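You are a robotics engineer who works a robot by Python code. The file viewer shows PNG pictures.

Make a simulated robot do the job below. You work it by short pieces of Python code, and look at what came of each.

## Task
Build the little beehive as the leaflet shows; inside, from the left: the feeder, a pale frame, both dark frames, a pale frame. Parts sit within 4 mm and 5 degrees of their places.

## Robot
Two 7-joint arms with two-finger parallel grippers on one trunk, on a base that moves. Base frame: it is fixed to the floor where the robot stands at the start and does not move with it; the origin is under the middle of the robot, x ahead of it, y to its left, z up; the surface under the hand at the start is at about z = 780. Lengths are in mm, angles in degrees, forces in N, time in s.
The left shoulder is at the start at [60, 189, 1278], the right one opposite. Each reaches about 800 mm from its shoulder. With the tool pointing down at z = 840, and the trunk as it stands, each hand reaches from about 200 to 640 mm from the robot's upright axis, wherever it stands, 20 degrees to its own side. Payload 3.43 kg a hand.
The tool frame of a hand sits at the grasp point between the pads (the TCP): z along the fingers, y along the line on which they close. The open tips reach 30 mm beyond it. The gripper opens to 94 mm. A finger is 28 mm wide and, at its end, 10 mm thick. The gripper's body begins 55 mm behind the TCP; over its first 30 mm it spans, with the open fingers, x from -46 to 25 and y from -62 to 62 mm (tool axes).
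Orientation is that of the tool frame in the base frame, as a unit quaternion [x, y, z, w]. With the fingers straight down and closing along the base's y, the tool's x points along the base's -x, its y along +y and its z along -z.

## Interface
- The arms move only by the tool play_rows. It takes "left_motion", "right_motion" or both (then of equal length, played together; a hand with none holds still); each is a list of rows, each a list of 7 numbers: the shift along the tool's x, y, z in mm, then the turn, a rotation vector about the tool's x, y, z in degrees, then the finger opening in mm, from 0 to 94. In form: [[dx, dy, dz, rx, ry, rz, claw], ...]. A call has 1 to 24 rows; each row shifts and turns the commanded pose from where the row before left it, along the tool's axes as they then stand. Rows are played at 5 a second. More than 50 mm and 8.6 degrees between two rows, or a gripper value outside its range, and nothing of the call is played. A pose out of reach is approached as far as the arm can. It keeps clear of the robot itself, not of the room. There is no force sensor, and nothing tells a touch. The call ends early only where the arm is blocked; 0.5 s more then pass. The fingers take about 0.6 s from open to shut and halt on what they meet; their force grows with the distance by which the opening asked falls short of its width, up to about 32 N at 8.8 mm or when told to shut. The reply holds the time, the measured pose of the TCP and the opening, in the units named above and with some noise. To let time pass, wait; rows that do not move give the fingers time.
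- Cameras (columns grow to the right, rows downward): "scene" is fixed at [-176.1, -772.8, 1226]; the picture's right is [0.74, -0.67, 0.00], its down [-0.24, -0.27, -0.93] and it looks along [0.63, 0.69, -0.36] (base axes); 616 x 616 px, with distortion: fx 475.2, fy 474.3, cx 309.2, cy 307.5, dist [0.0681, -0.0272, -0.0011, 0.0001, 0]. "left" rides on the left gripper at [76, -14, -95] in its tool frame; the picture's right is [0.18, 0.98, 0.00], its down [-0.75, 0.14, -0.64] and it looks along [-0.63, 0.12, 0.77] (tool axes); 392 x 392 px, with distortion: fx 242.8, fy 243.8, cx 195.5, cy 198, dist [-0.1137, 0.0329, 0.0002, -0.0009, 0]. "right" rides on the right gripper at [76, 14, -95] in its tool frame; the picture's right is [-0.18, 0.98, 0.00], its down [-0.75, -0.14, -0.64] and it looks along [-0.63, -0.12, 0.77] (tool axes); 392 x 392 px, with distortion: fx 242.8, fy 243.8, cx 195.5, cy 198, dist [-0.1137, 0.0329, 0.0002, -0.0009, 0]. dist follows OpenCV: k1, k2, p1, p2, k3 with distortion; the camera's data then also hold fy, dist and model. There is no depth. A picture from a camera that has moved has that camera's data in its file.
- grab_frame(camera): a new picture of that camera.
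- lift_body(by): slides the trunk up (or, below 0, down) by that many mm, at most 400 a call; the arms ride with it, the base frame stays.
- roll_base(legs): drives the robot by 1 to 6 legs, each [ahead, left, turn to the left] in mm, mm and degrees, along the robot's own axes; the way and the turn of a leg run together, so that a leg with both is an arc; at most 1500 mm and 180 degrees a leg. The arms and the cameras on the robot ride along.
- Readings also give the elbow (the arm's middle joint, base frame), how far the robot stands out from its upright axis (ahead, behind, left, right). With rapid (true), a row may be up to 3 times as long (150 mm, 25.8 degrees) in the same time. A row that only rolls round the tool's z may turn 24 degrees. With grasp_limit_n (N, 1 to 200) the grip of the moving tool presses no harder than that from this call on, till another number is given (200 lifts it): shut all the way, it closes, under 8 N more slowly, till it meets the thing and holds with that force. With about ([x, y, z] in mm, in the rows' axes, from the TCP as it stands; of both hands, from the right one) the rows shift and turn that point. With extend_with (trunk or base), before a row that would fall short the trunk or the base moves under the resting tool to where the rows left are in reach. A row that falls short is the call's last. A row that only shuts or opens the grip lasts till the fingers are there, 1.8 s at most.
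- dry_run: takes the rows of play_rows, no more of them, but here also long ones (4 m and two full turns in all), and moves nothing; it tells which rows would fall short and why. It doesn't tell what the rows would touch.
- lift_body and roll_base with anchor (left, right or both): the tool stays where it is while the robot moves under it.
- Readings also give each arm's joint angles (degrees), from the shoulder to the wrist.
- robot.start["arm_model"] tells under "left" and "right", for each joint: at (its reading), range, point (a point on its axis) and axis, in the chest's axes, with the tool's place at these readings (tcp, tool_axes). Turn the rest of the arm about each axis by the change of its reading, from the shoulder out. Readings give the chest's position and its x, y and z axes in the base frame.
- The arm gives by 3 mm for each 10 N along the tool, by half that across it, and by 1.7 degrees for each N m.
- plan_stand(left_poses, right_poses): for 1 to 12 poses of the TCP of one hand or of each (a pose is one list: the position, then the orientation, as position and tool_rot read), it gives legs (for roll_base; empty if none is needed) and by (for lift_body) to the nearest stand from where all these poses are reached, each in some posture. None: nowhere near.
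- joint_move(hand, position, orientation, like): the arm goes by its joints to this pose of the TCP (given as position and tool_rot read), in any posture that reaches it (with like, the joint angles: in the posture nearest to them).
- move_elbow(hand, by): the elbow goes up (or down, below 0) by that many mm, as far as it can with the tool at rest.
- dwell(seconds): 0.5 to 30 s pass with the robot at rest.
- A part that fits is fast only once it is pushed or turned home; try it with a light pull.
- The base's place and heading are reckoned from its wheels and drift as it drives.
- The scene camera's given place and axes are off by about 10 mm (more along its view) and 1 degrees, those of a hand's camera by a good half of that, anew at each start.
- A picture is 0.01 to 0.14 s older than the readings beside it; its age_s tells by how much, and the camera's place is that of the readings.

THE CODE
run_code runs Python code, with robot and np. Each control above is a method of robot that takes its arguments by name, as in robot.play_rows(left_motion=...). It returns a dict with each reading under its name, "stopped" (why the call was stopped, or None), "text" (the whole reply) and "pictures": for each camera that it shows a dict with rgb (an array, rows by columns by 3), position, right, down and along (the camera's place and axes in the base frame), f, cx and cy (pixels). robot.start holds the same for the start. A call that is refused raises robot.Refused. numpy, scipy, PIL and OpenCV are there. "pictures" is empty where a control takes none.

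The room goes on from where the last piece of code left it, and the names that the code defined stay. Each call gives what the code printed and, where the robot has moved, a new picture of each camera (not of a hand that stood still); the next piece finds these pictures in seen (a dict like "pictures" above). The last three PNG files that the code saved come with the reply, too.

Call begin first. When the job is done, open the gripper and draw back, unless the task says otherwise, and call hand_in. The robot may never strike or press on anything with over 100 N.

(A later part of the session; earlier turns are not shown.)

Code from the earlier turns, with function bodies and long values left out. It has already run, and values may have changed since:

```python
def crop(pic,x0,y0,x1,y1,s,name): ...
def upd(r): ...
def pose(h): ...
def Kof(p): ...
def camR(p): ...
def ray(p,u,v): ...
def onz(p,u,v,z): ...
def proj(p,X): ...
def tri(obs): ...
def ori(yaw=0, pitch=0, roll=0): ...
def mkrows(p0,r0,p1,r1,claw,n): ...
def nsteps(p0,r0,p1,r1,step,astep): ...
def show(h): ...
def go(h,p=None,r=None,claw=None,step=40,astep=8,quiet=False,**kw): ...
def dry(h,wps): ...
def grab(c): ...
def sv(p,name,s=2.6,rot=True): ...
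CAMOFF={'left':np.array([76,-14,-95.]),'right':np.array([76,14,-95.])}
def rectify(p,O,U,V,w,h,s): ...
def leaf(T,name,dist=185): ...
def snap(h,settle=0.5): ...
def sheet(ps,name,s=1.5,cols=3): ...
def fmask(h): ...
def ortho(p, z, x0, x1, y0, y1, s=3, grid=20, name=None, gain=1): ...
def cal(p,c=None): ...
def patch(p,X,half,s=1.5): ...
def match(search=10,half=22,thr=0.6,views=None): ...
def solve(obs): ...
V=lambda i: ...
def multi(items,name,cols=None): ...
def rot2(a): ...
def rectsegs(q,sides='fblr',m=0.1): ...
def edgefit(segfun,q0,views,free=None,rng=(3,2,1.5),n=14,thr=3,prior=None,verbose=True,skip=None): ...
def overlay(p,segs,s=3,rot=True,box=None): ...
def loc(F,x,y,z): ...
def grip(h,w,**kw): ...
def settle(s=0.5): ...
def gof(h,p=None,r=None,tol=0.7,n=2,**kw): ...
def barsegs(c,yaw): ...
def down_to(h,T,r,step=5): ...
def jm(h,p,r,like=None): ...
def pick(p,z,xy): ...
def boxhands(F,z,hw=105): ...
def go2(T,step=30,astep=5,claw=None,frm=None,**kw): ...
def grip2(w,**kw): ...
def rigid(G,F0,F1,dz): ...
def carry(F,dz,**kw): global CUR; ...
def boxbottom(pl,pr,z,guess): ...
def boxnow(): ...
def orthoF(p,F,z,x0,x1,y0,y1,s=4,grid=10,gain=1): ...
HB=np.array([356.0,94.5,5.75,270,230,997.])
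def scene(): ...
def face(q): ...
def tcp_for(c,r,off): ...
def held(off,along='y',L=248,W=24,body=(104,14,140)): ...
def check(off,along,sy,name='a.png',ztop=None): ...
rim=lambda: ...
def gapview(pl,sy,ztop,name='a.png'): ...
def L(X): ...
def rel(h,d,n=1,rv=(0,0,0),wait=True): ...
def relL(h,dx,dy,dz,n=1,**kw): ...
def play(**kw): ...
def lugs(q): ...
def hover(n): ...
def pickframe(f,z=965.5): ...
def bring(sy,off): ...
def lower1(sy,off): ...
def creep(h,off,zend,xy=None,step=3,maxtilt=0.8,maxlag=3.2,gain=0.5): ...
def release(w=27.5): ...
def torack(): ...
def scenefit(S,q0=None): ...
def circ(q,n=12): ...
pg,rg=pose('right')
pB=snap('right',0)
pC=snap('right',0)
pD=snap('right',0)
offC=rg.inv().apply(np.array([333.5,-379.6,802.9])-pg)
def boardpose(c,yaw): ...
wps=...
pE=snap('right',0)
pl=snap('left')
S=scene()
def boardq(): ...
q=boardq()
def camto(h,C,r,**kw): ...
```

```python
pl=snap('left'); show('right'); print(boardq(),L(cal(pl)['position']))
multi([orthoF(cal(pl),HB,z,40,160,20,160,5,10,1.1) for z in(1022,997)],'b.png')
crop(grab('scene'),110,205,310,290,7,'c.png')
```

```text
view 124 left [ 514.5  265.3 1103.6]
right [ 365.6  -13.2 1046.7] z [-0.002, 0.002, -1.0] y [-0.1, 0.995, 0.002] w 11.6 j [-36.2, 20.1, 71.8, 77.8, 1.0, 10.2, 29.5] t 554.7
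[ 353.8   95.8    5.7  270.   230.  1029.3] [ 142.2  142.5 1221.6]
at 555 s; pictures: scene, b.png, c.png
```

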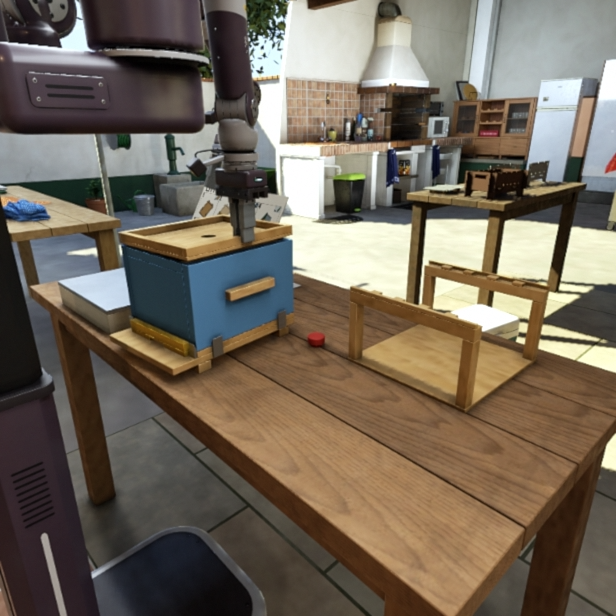

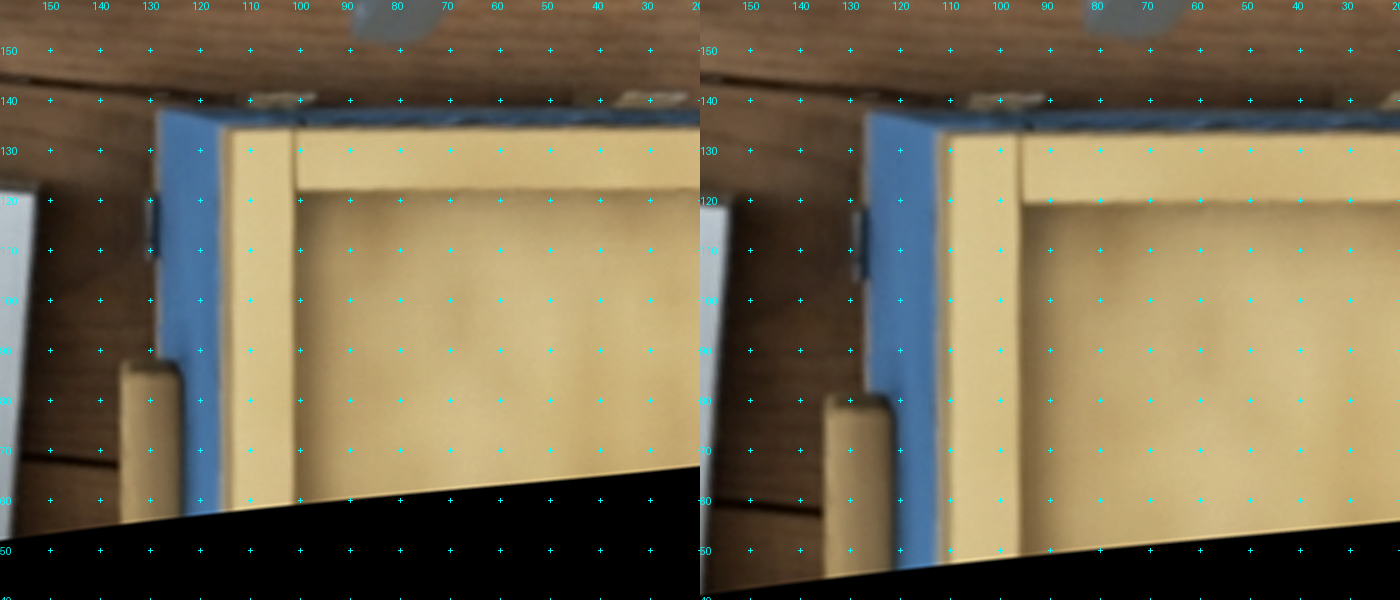

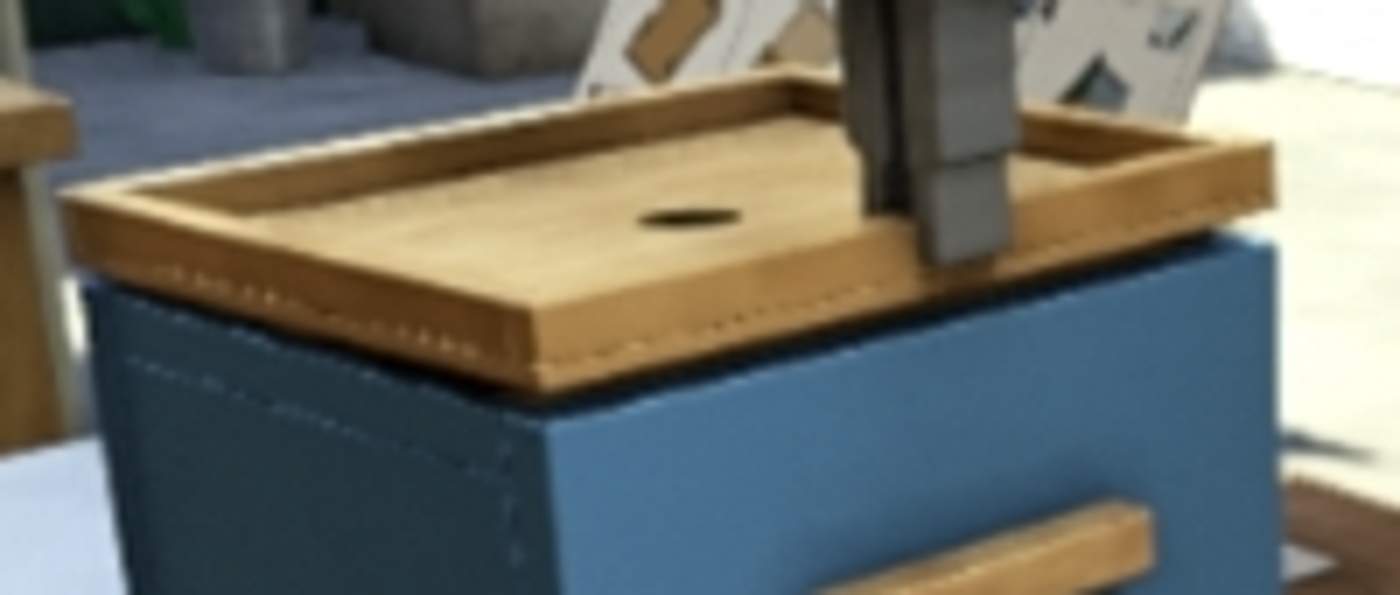

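```python
row=[0.0,0.0,0.0,0,0,-0.45,0.0]
play(right_motion=[row],about=[float(x) for x in offC]); settle(); print(boardq())
creep('right',offC,1018.3,(0.0,0.0),step=3,gain=0.4,maxtilt=1.2)
print(boardq())
pl=snap('left',0); print(L(cal(pl)['position']))
multi([orthoF(cal(pl),HB,z,40,160,20,160,5,10,1.1) for z in(1018.5,829)],'b.png')
crop(grab('scene'),110,205,310,290,7,'c.png')
```

```text
[ 354.1   95.5    6.2  270.   230.  1027.5]
   cmd z 1024.5 at [  -0.3   -0.2 1025.7] tilt [0. 0. 0.]
   cmd z 1021.5 at [   1.2    0.8 1023. ] tilt [ 0.1 -0.  -0. ]
   cmd z 1018.5 at [   1.3    1.4 1021.2] tilt [ 0.  -0.   0.1]
   cmd z 1018.3 at [   0.    -0.3 1020.1] tilt [ 0.  -0.   0.1]
[ 354.7   95.4    6.3  270.   230.  1020.1]
view 125 left [ 514.7  265.4 1103.6]
[ 142.5  142.6 1221.6]
at 560 s; pictures: scene, right, b.png, c.png
```

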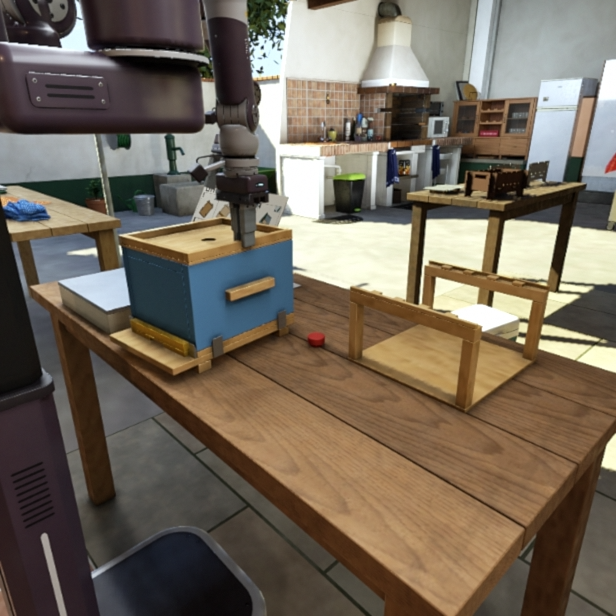

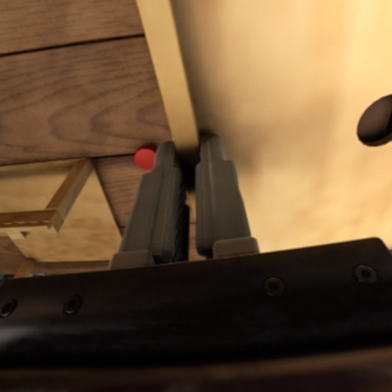

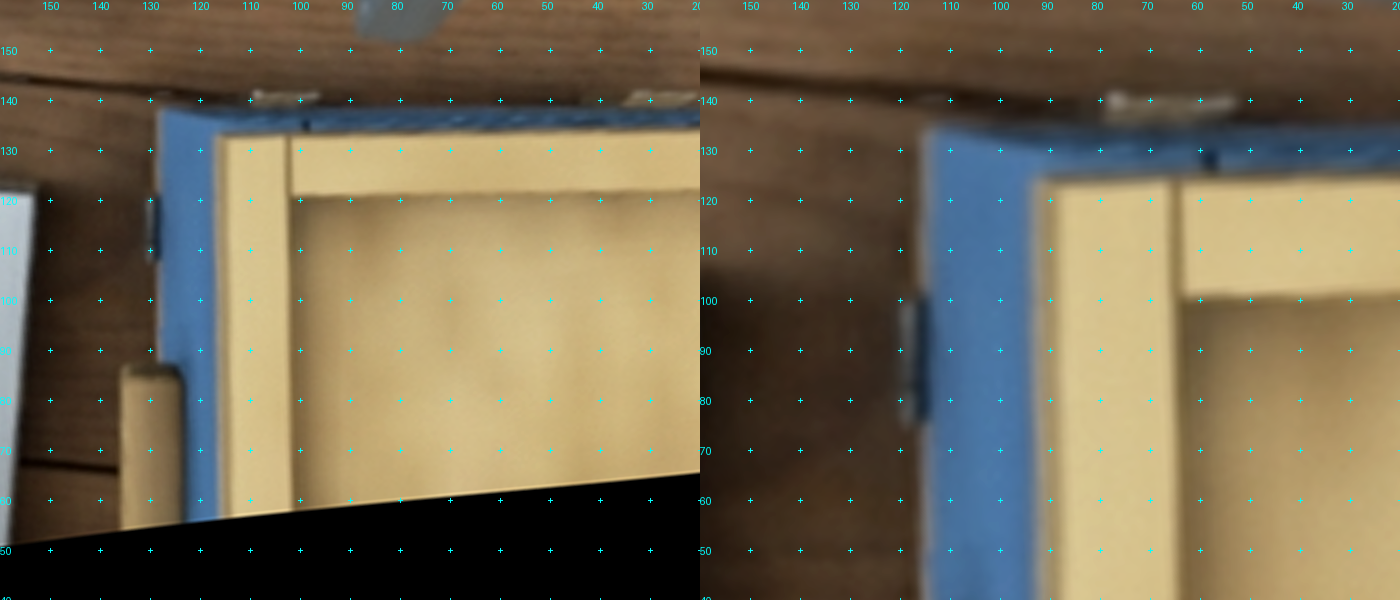

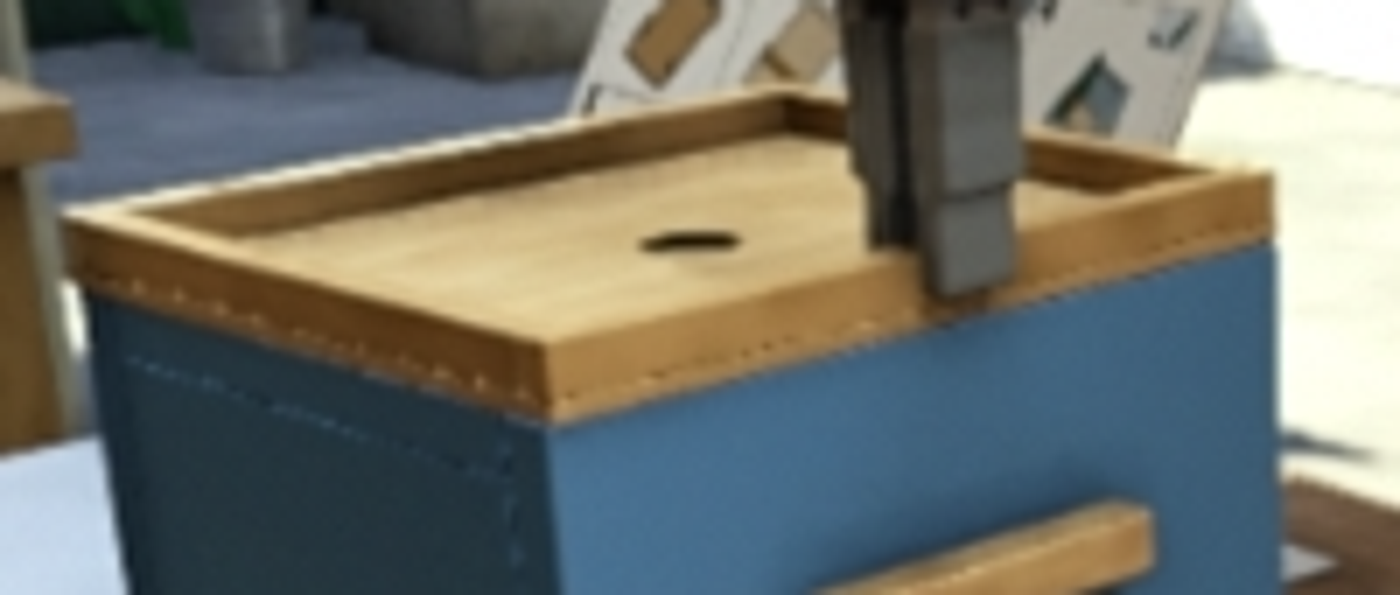

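```python
rel('right',[0,0,2]); rel('right',[0,0,0],1,rv=(0,0,-0.4)); rel('right',[0,0,-2]); print(boardq())
grip('right',28); settle(); rel('right',[0,0,20],5); rel('right',[0,0,40],2)
pl=snap('left',0); print(L(cal(pl)['position']))
multi([orthoF(cal(pl),HB,z,40,160,20,160,5,10,1.1) for z in(1018.5,829)],'b.png')
crop(grab('scene'),110,205,310,290,7,'c.png')
```

```text
[ 354.4   95.2    5.8  270.   230.  1020. ]
right [ 365.7  -13.7 1036.3] z [-0.0, 0.004, -1.0] y [-0.1, 0.995, 0.004] w 27.8 j [-36.1, 22.2, 71.9, 76.6, 1.7, 9.0, 28.6] t 564.3
view 126 left [ 514.4  265.2 1103.7]
[ 142.1  142.4 1221.8]
at 568 s; pictures: scene, right, b.png, c.png
```

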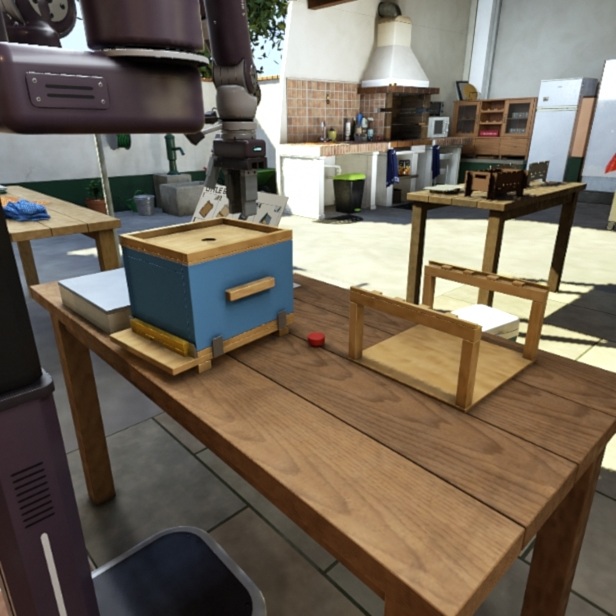

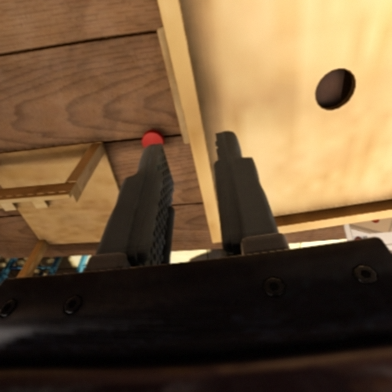

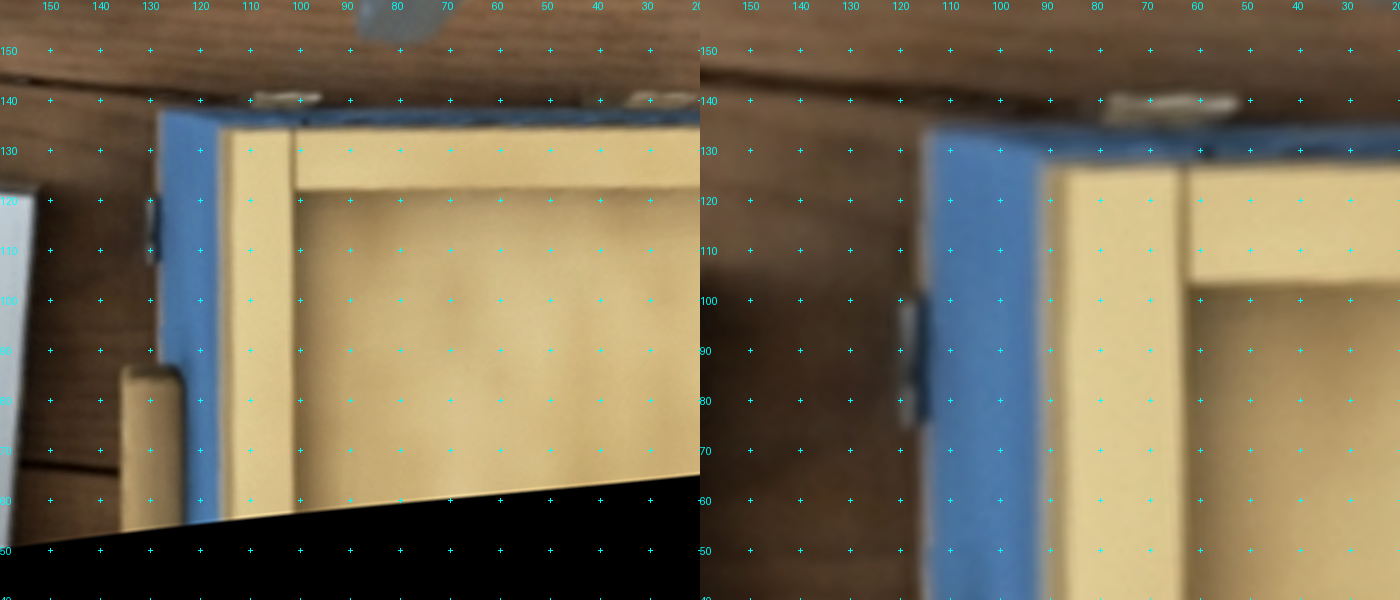

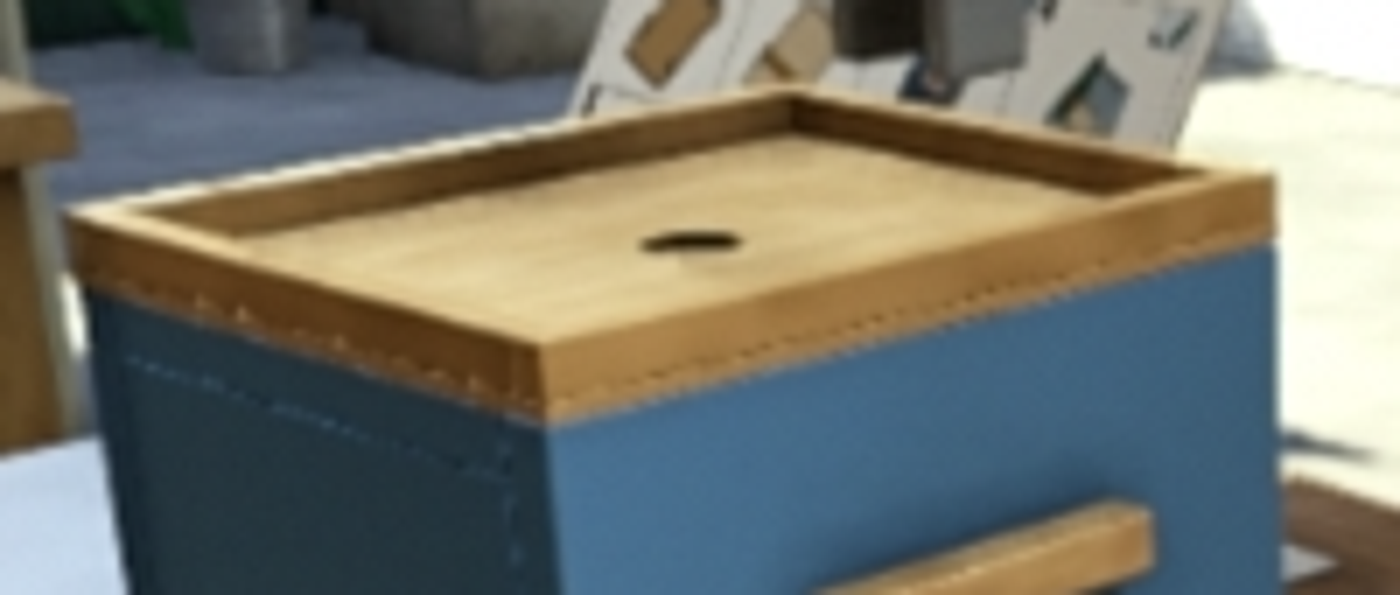

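```python
go('left',[470,380,1160],ori(-20,0))
go('right',loc(HB,-15,-12,1100),ori(5.7,-5),claw=94); ha=snap('right')
go('right',loc(HB,0,-15,1100),ori(95.7,-5)); hb=snap('right')
HO=edgefit(circ,[HB[0],HB[1],15,1003],[cal(ha),cal(hb)],n=1,rng=(4,2,1.5))
for p in(ha,hb): edgefit(circ,HO,[cal(p)],free=[0,1,2],n=1,rng=(2,1.5))
go('right',[430,-130,1100],ori(0,0),claw=60)
go('right',[470,-105,950],ori(0,0)); pa=snap('right')
go('right',[440,-105,880],ori(0,0)); pb=snap('right')
PL=edgefit(circ,[479,-92,18,800],[cal(pa),cal(pb),V(14),V(15)],n=1,rng=(5,2,1.5))
def circ2(q): a=np.linspace(0,2*np.pi,25); P_=np.c_[q[0]+q[2]*np.cos(a),q[1]+q[2]*np.sin(a),a*0+q[3]]; return list(zip(P_[:-1],P_[1:]))
multi([overlay(cal(ha),circ2(HO),4,box=(100,40,292,232)),overlay(cal(pb),circ2(PL),4,box=(100,70,292,262))],'a.png')
crop(grab('scene'),296,320,336,356,20,'c.png')
```

```text
left [ 467.7  378.5 1162.8] z [0.007, 0.003, -1.0] y [0.345, 0.939, 0.005] w 94.2 j [29.1, 28.6, 31.1, 92.5, 0.0, 27.2, -49.4] t 569.4
right [ 341.5   80.7 1097.9] z [-0.083, -0.018, -0.996] y [-0.104, 0.994, -0.01] w 94.0 j [-49.8, 19.7, 60.7, 76.1, 6.6, 27.5, 38.0] t 570.5
view 127 right [ 342.1   82.4 1097.9]
right [ 354.5   81.5 1101.5] z [0.009, -0.086, -0.996] y [-0.995, -0.1, 0.0] w 94.0 j [-51.8, 21.0, 58.6, 75.9, -7.3, 28.1, -37.3] t 573.9
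view 128 right [ 354.3   81.3 1101.4]
[352.9, 94.97, 14.94, 1005.89] n 24 med px 0.11
[352.82, 94.88, 14.97, 1005.89] n 12 med px 0.09
[353.08, 95.06, 14.89, 1005.89] n 12 med px 0.15
right [ 430.4 -132.6 1101.3] z [0.0, 0.002, -1.0] y [0.008, 1.0, 0.002] w 59.8 j [-10.7, 10.1, 65.2, 86.5, 0.3, 18.2, 10.8] t 577.2
right [ 467.8 -103.1  946.7] z [-0.006, 0.002, -1.0] y [-0.004, 1.0, 0.002] w 59.8 j [-14.1, 46.6, 60.9, 59.5, 0.4, 13.3, 13.4] t 578.5
view 129 right [ 468.1 -102.7  946.4]
right [ 442.  -103.5  878.1] z [0.0, -0.006, -1.0] y [-0.004, 1.0, -0.006] w 59.8 j [-15.2, 60.2, 60.5, 52.1, -2.8, 7.2, 17.7] t 579.8
view 130 right [ 441.8 -103.7  878.1]
[485.19, -95.23, 18.72, 799.46] n 48 med px 0.22
at 580 s; pictures: scene, right, left, a.png, c.png
```

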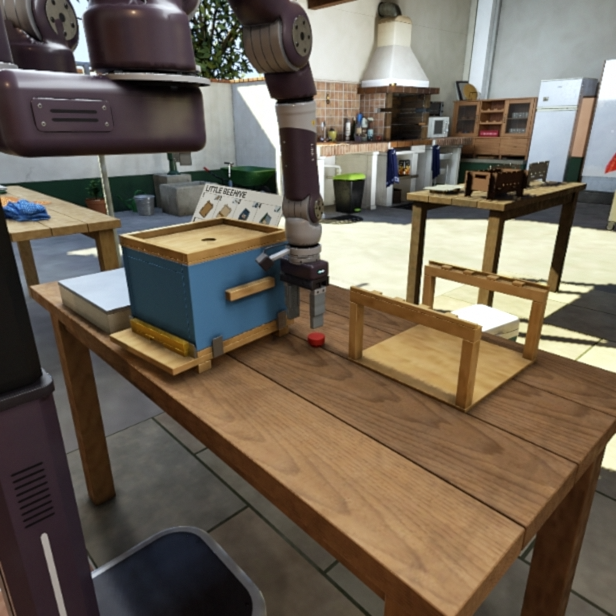

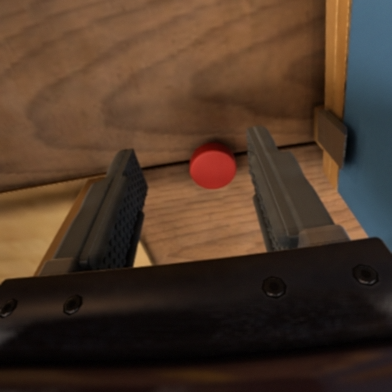

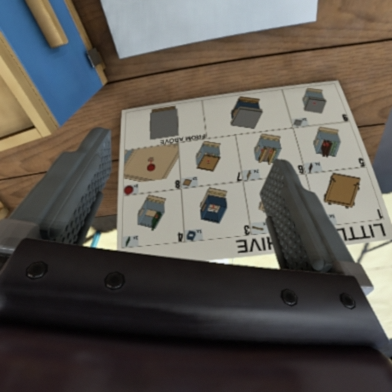

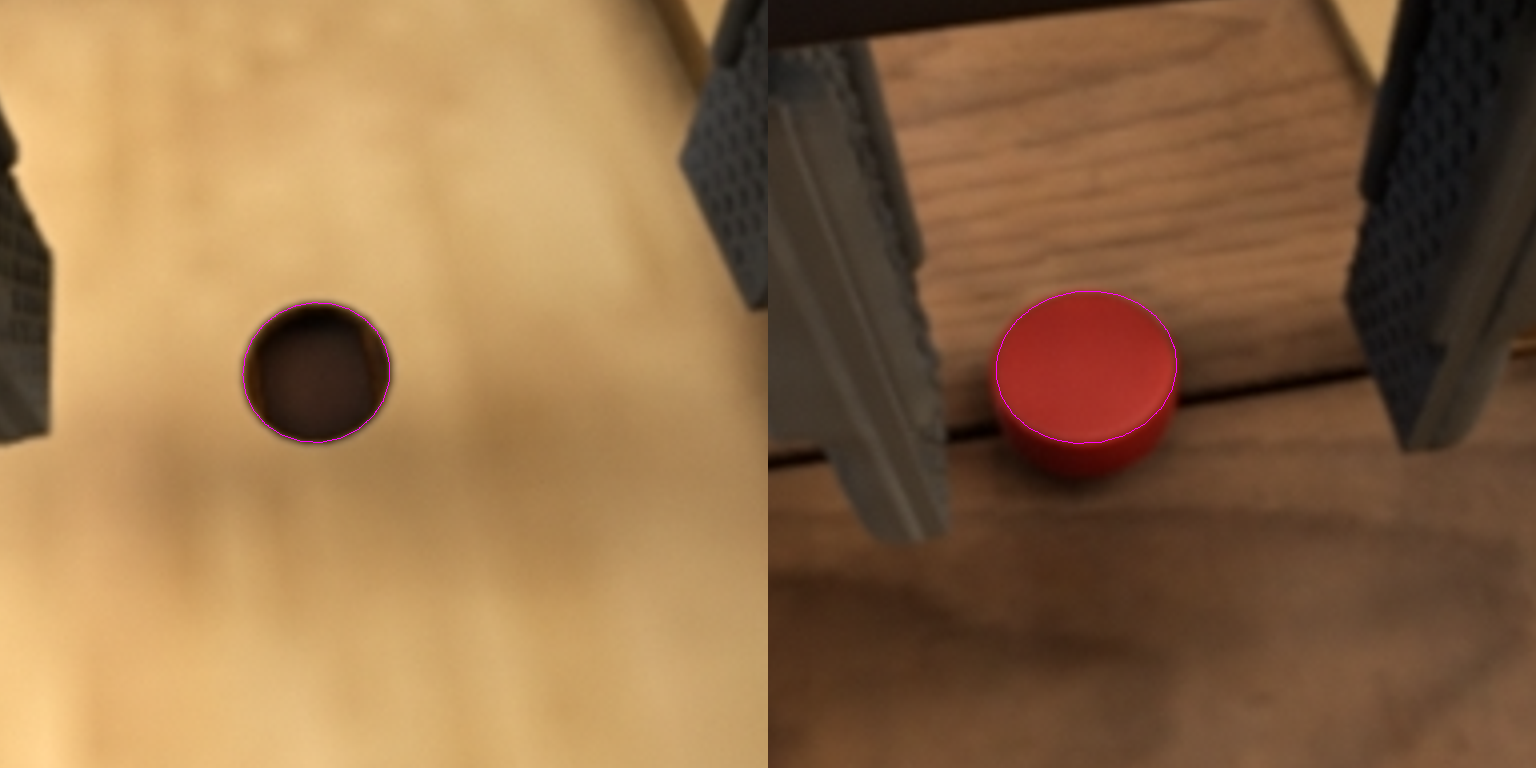

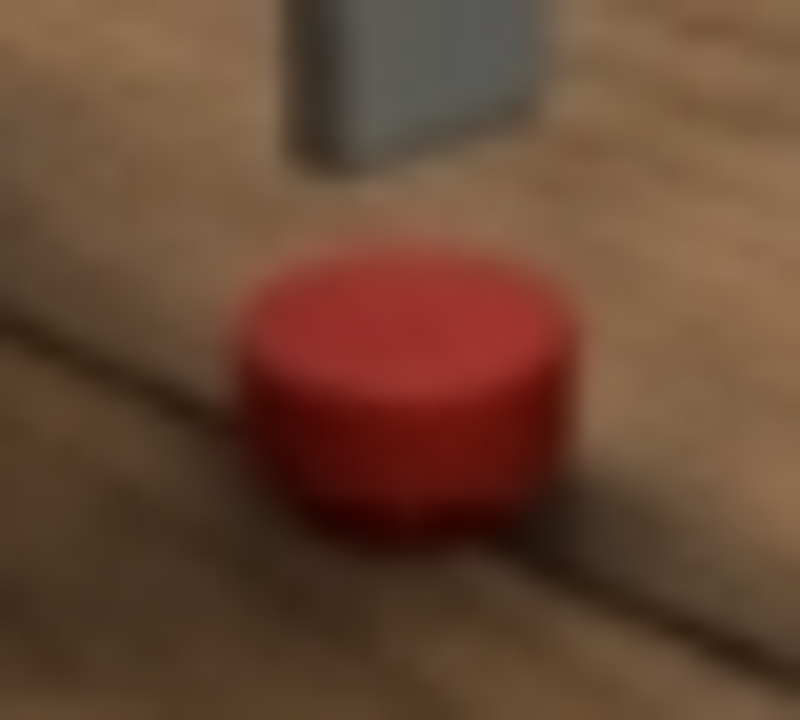

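```python
r=ori(0); g=np.array([PL[0]-0.5,PL[1],820.8])
gof('right',g+[0,0,25],r,step=15,n=1,claw=56); p=snap('right',0)
q=edgefit(circ,PL,[cal(p)],free=[0,1],n=1,rng=(4,2,1.5))
assert np.linalg.norm(q[:2]-PL[:2])<4
gof('right',g,r,step=6,n=1); p0=snap('right',0)
grip('right',0,grasp_limit_n=20); settle(); pg,rg=pose('right'); p1=snap('right',0)
rel('right',[0,0,40],5); p2=snap('right',0)
for p in(p0,p1,p2):
    pc,rc=p['tcp'],p['rot']; dz=pc[2]-pg[2] if p is p2 else 0
    q=edgefit(circ,[pc[0],pc[1],18.7,799.5+dz],[cal(p)],free=[0,1],n=1,rng=(5,2,1.5)); print(rc.inv().apply(q[[0,1,3]]-pc))
overlay(cal(p2),circ2(q),5,box=(100,70,292,262)).save('a.png'); crop(grab('scene'),290,290,346,356,14,'c.png')
```

```text
right [485.9 -95.1 847.4] z [-0.004, 0.006, -1.0] y [0.0, 1.0, 0.006] w 55.8 j [-14.4, 74.8, 49.3, 40.9, 1.0, 15.1, 13.4] t 583.1
view 131 right [485.9 -95.1 847.4]
[485.25, -96.63, 18.72, 799.46] n 12 med px 0.29
right [484.4 -95.7 819.3] z [0.006, 0.002, -1.0] y [-0.0, 1.0, 0.002] w 55.8 j [-14.6, 82.0, 45.9, 36.6, 0.2, 15.0, 14.4] t 586.0
view 132 right [484.4 -95.7 819.3]
right [484.7 -95.6 819.8] z [0.002, -0.002, -1.0] y [0.0, 1.0, -0.002] w 36.4 j [-14.6, 82.1, 45.7, 36.6, -0.3, 15.4, 15.0] t 587.6
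view 133 right [483.8 -95.6 821.7]
view 134 right [485.4 -94.  861.3]
[485.02, -96.18, 18.7, 799.5] n 12 med px 0.57
[-0.5 -0.5 19.8]
[485.07, -95.39, 18.7, 799.5] n 11 med px 0.15
[-1.2  0.3 22.2]
[486.5, -93.81, 18.7, 839.1] n 10 med px 0.45
[-1.1  0.2 22.2]
at 590 s; pictures: scene, right, a.png, c.png
```

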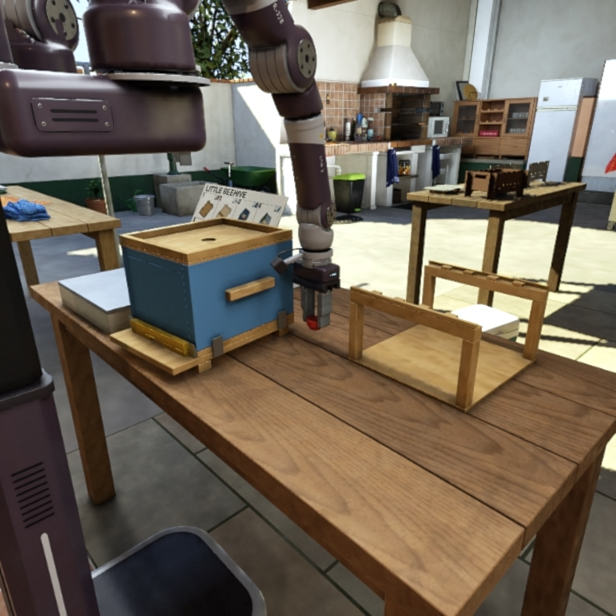

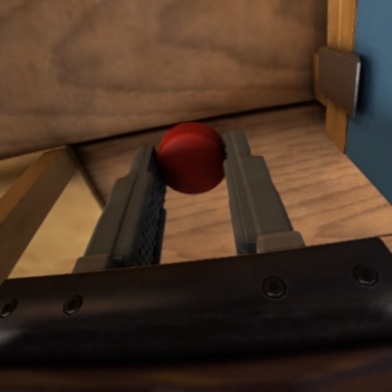

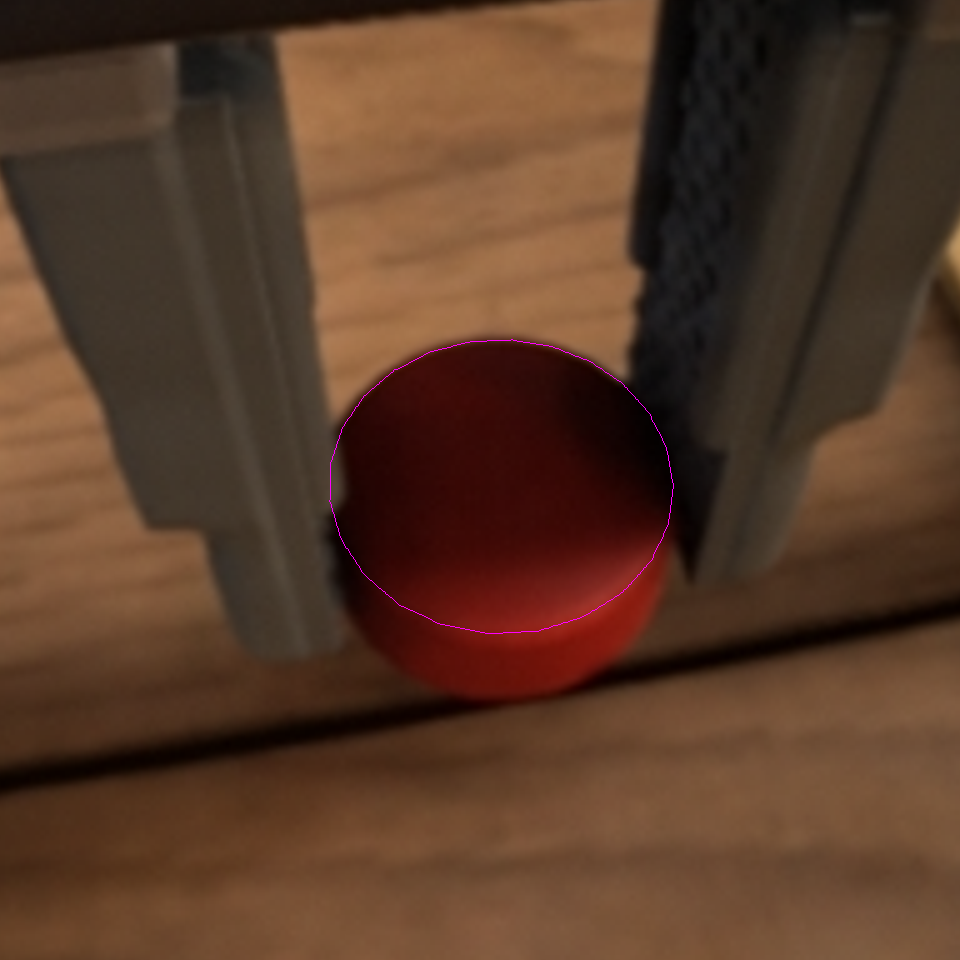

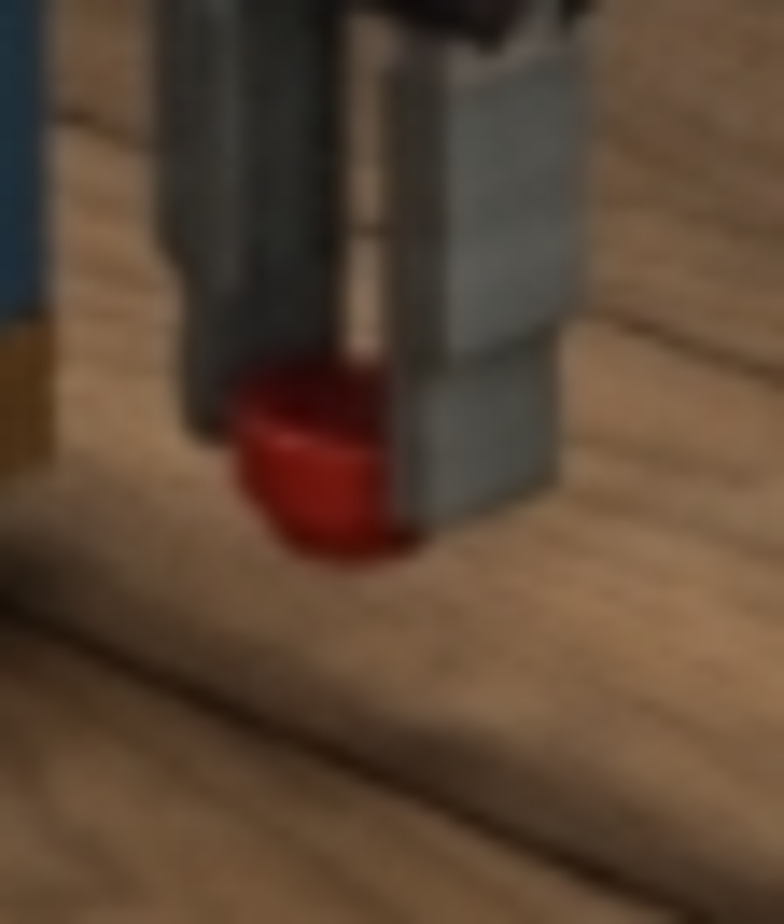

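```python
offP=np.array([-0.8,0.1,21.5]); rt=ori(5.7)
go('right',[485,-100,1100],ori(0),step=25,quiet=True)
go('right',tcp_for([353.4,95.4,1075],rt,offP),rt,step=25,quiet=True)
gof('right',tcp_for([353.4,95.4,1058],rt,offP),rt,step=8,n=1); p=snap('right',0)
h=edgefit(circ,[353.4,95.4,15,1003],[cal(p)],free=[0,1,2],n=1,rng=(3,1.5))
edgefit(circ,h,[cal(p),cal(ha),cal(hb)],n=1,rng=(2,1.5))
overlay(cal(p),circ2(h),5,box=(100,30,292,222)).save('a.png')
```

```text
right [ 352.2   96.  1081.1] z [0.0, -0.002, -1.0] y [-0.098, 0.995, -0.002] w 36.4 j [-51.6, 20.9, 59.6, 75.2, -0.3, 24.3, 46.3] t 598.2
view 135 right [ 352.2   96.  1081.1]
[353.9, 95.48, 15.43, 1003.0] n 10 med px 0.09
[353.04, 95.29, 15.03, 1005.2] n 34 med px 0.21
at 598 s; pictures: scene, right, a.png
```

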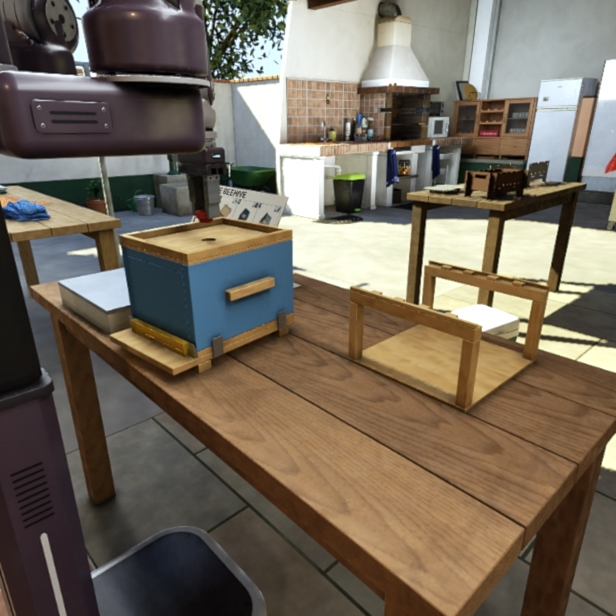

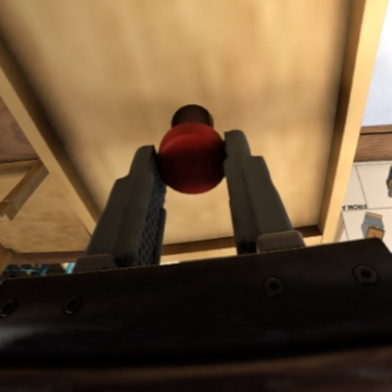

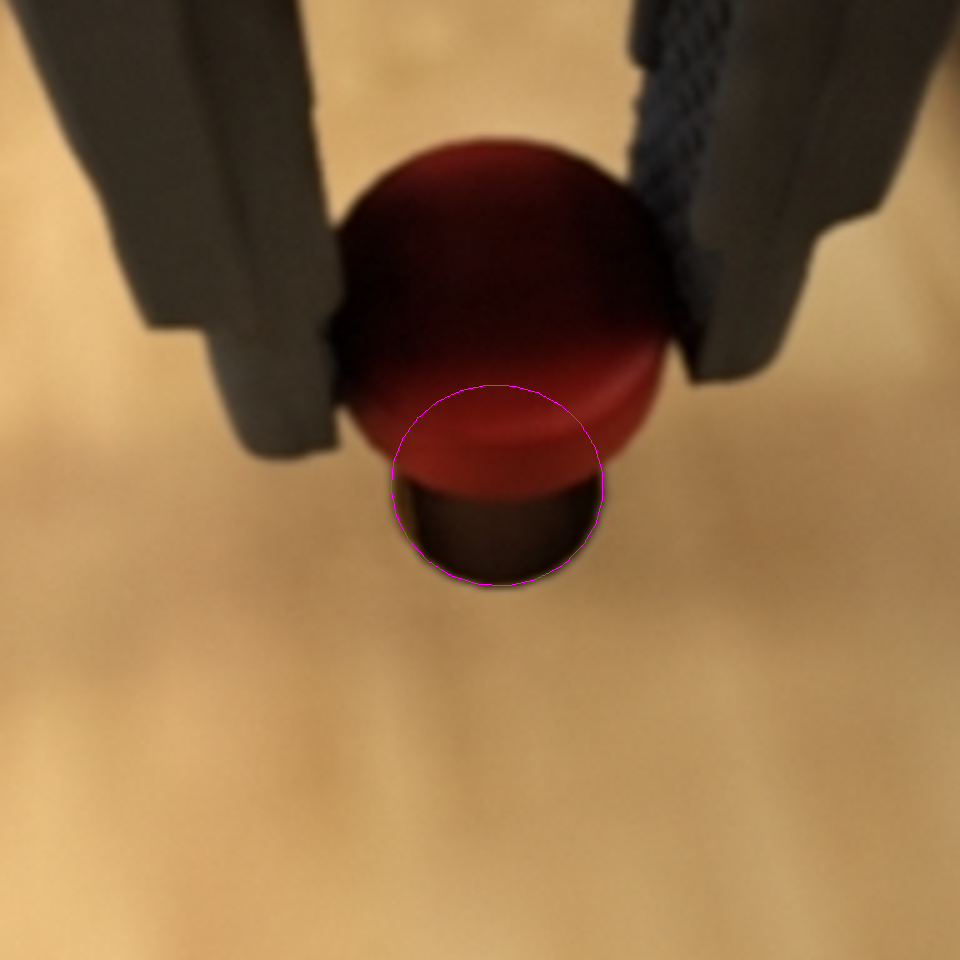

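```python
hl=L([353.1,95.3,0])[:2]
gof('right',tcp_for([353.1,95.3,1030],rt,offP),rt,step=6,n=2)
creep('right',offP,1013.5,hl,step=2,gain=0.4,maxlag=2.8)
p=snap('right',0); sv(p,'a.png',2.5); crop(grab('scene'),170,205,250,260,12,'c.png')
```

```text
right [ 350.4   95.2 1050.8] z [0.004, 0.0, -1.0] y [-0.098, 0.995, -0.0] w 36.4 j [-51.7, 25.8, 60.7, 72.5, -0.4, 20.8, 46.5] t 602.1
   cmd z 1027.3 at [  -1.6    0.4 1027.7] tilt [0. 0. 0.]
   cmd z 1025.3 at [  -2.5   -1.4 1025.6] tilt [0. 0. 0.]
   cmd z 1023.3 at [  -1.4    0.1 1024.8] tilt [0. 0. 0.]
   cmd z 1021.3 at [  -0.4   -0.8 1020.3] tilt [0. 0. 0.]
   cmd z 1019.3 at [  -1.9    0.3 1019.5] tilt [-0.  -0.1  0. ]
   cmd z 1017.3 at [  -1.9    0.6 1017. ] tilt [0. 0. 0.]
   cmd z 1015.3 at [  -0.2    0.4 1015.7] tilt [0. 0. 0.]
   cmd z 1013.5 at [  -2.2   -0.4 1014.5] tilt [0. 0. 0.]
view 136 right [ 351.7   94.9 1036. ]
at 611 s; pictures: scene, right, a.png, c.png
```

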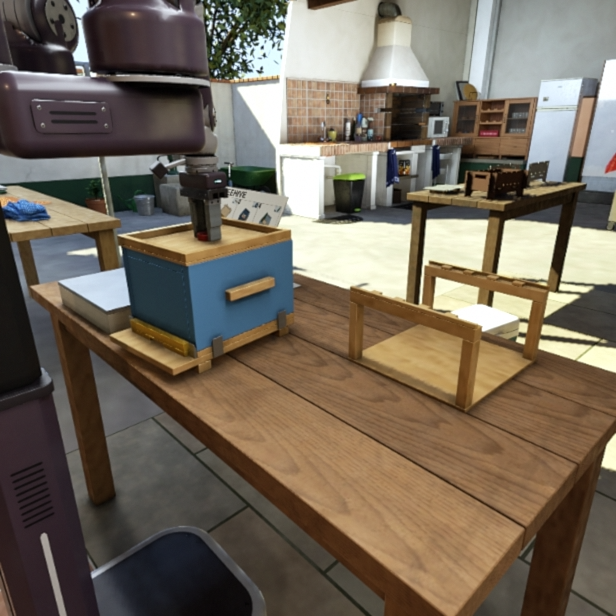

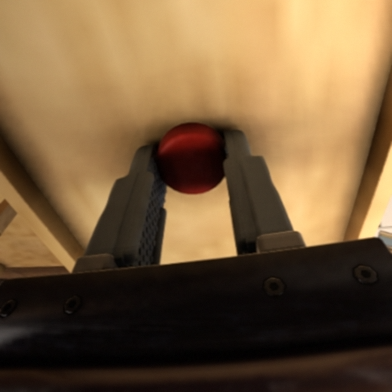

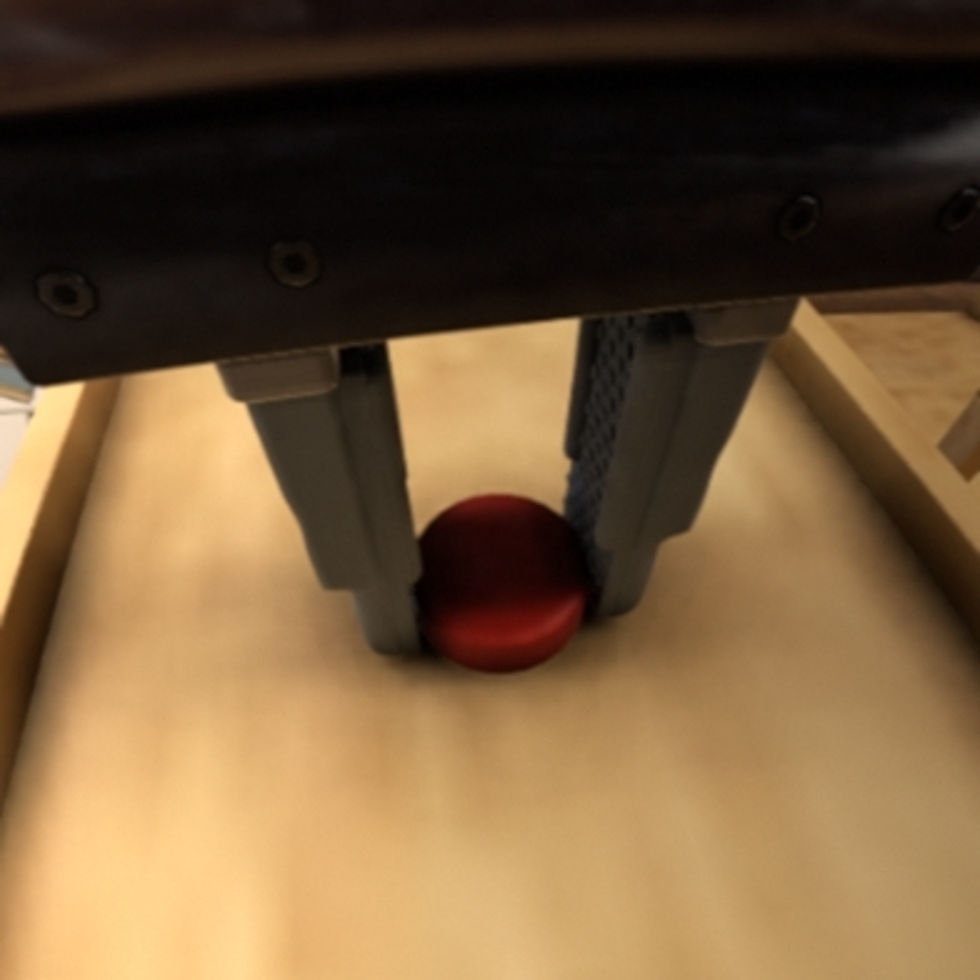

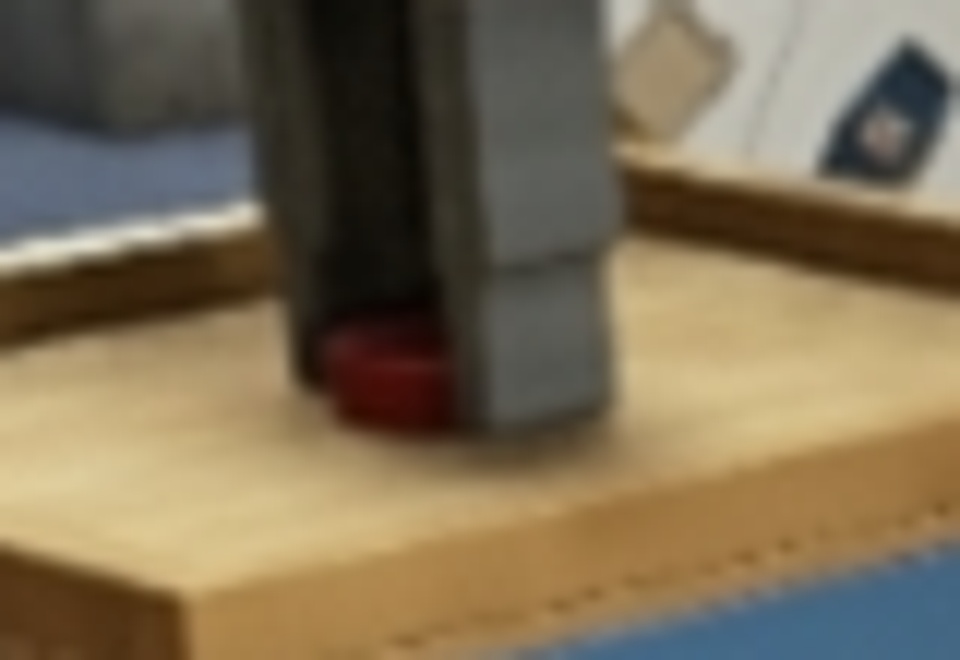

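```python
creep('right',offP,1011.5,None,step=1.5,maxlag=2.5)
crop(grab('scene'),110,205,310,290,7,'c.png')
go('left',[500,290,1160],ori(-10,-8),quiet=True); camto('left',loc(HB,143,143,1222),ori(0,-17))
pl=snap('left'); print(L(cal(pl)['position']))
multi([orthoF(cal(pl),HB,z,40,160,20,160,5,10,1.1) for z in(1018.5,829)],'b.png')
```

```text
cmd z 1013.0 at [  -2.1   -0.4 1012.9] tilt [ 0.  -0.  -0.1]
   cmd z 1011.5 at [  -2.    -0.2 1012.9] tilt [0. 0. 0.]
left [ 529.7  263.9 1109.8] z [-0.295, -0.002, -0.956] y [0.002, 1.0, -0.002] w 94.2 j [9.1, 47.2, 24.7, 71.4, -3.1, 53.6, -6.9] t 614.5
view 137 left [ 530.9  264.7 1109.4]
[ 148.1  141.2 1224.1]
at 615 s; pictures: scene, left, c.png, b.png
```

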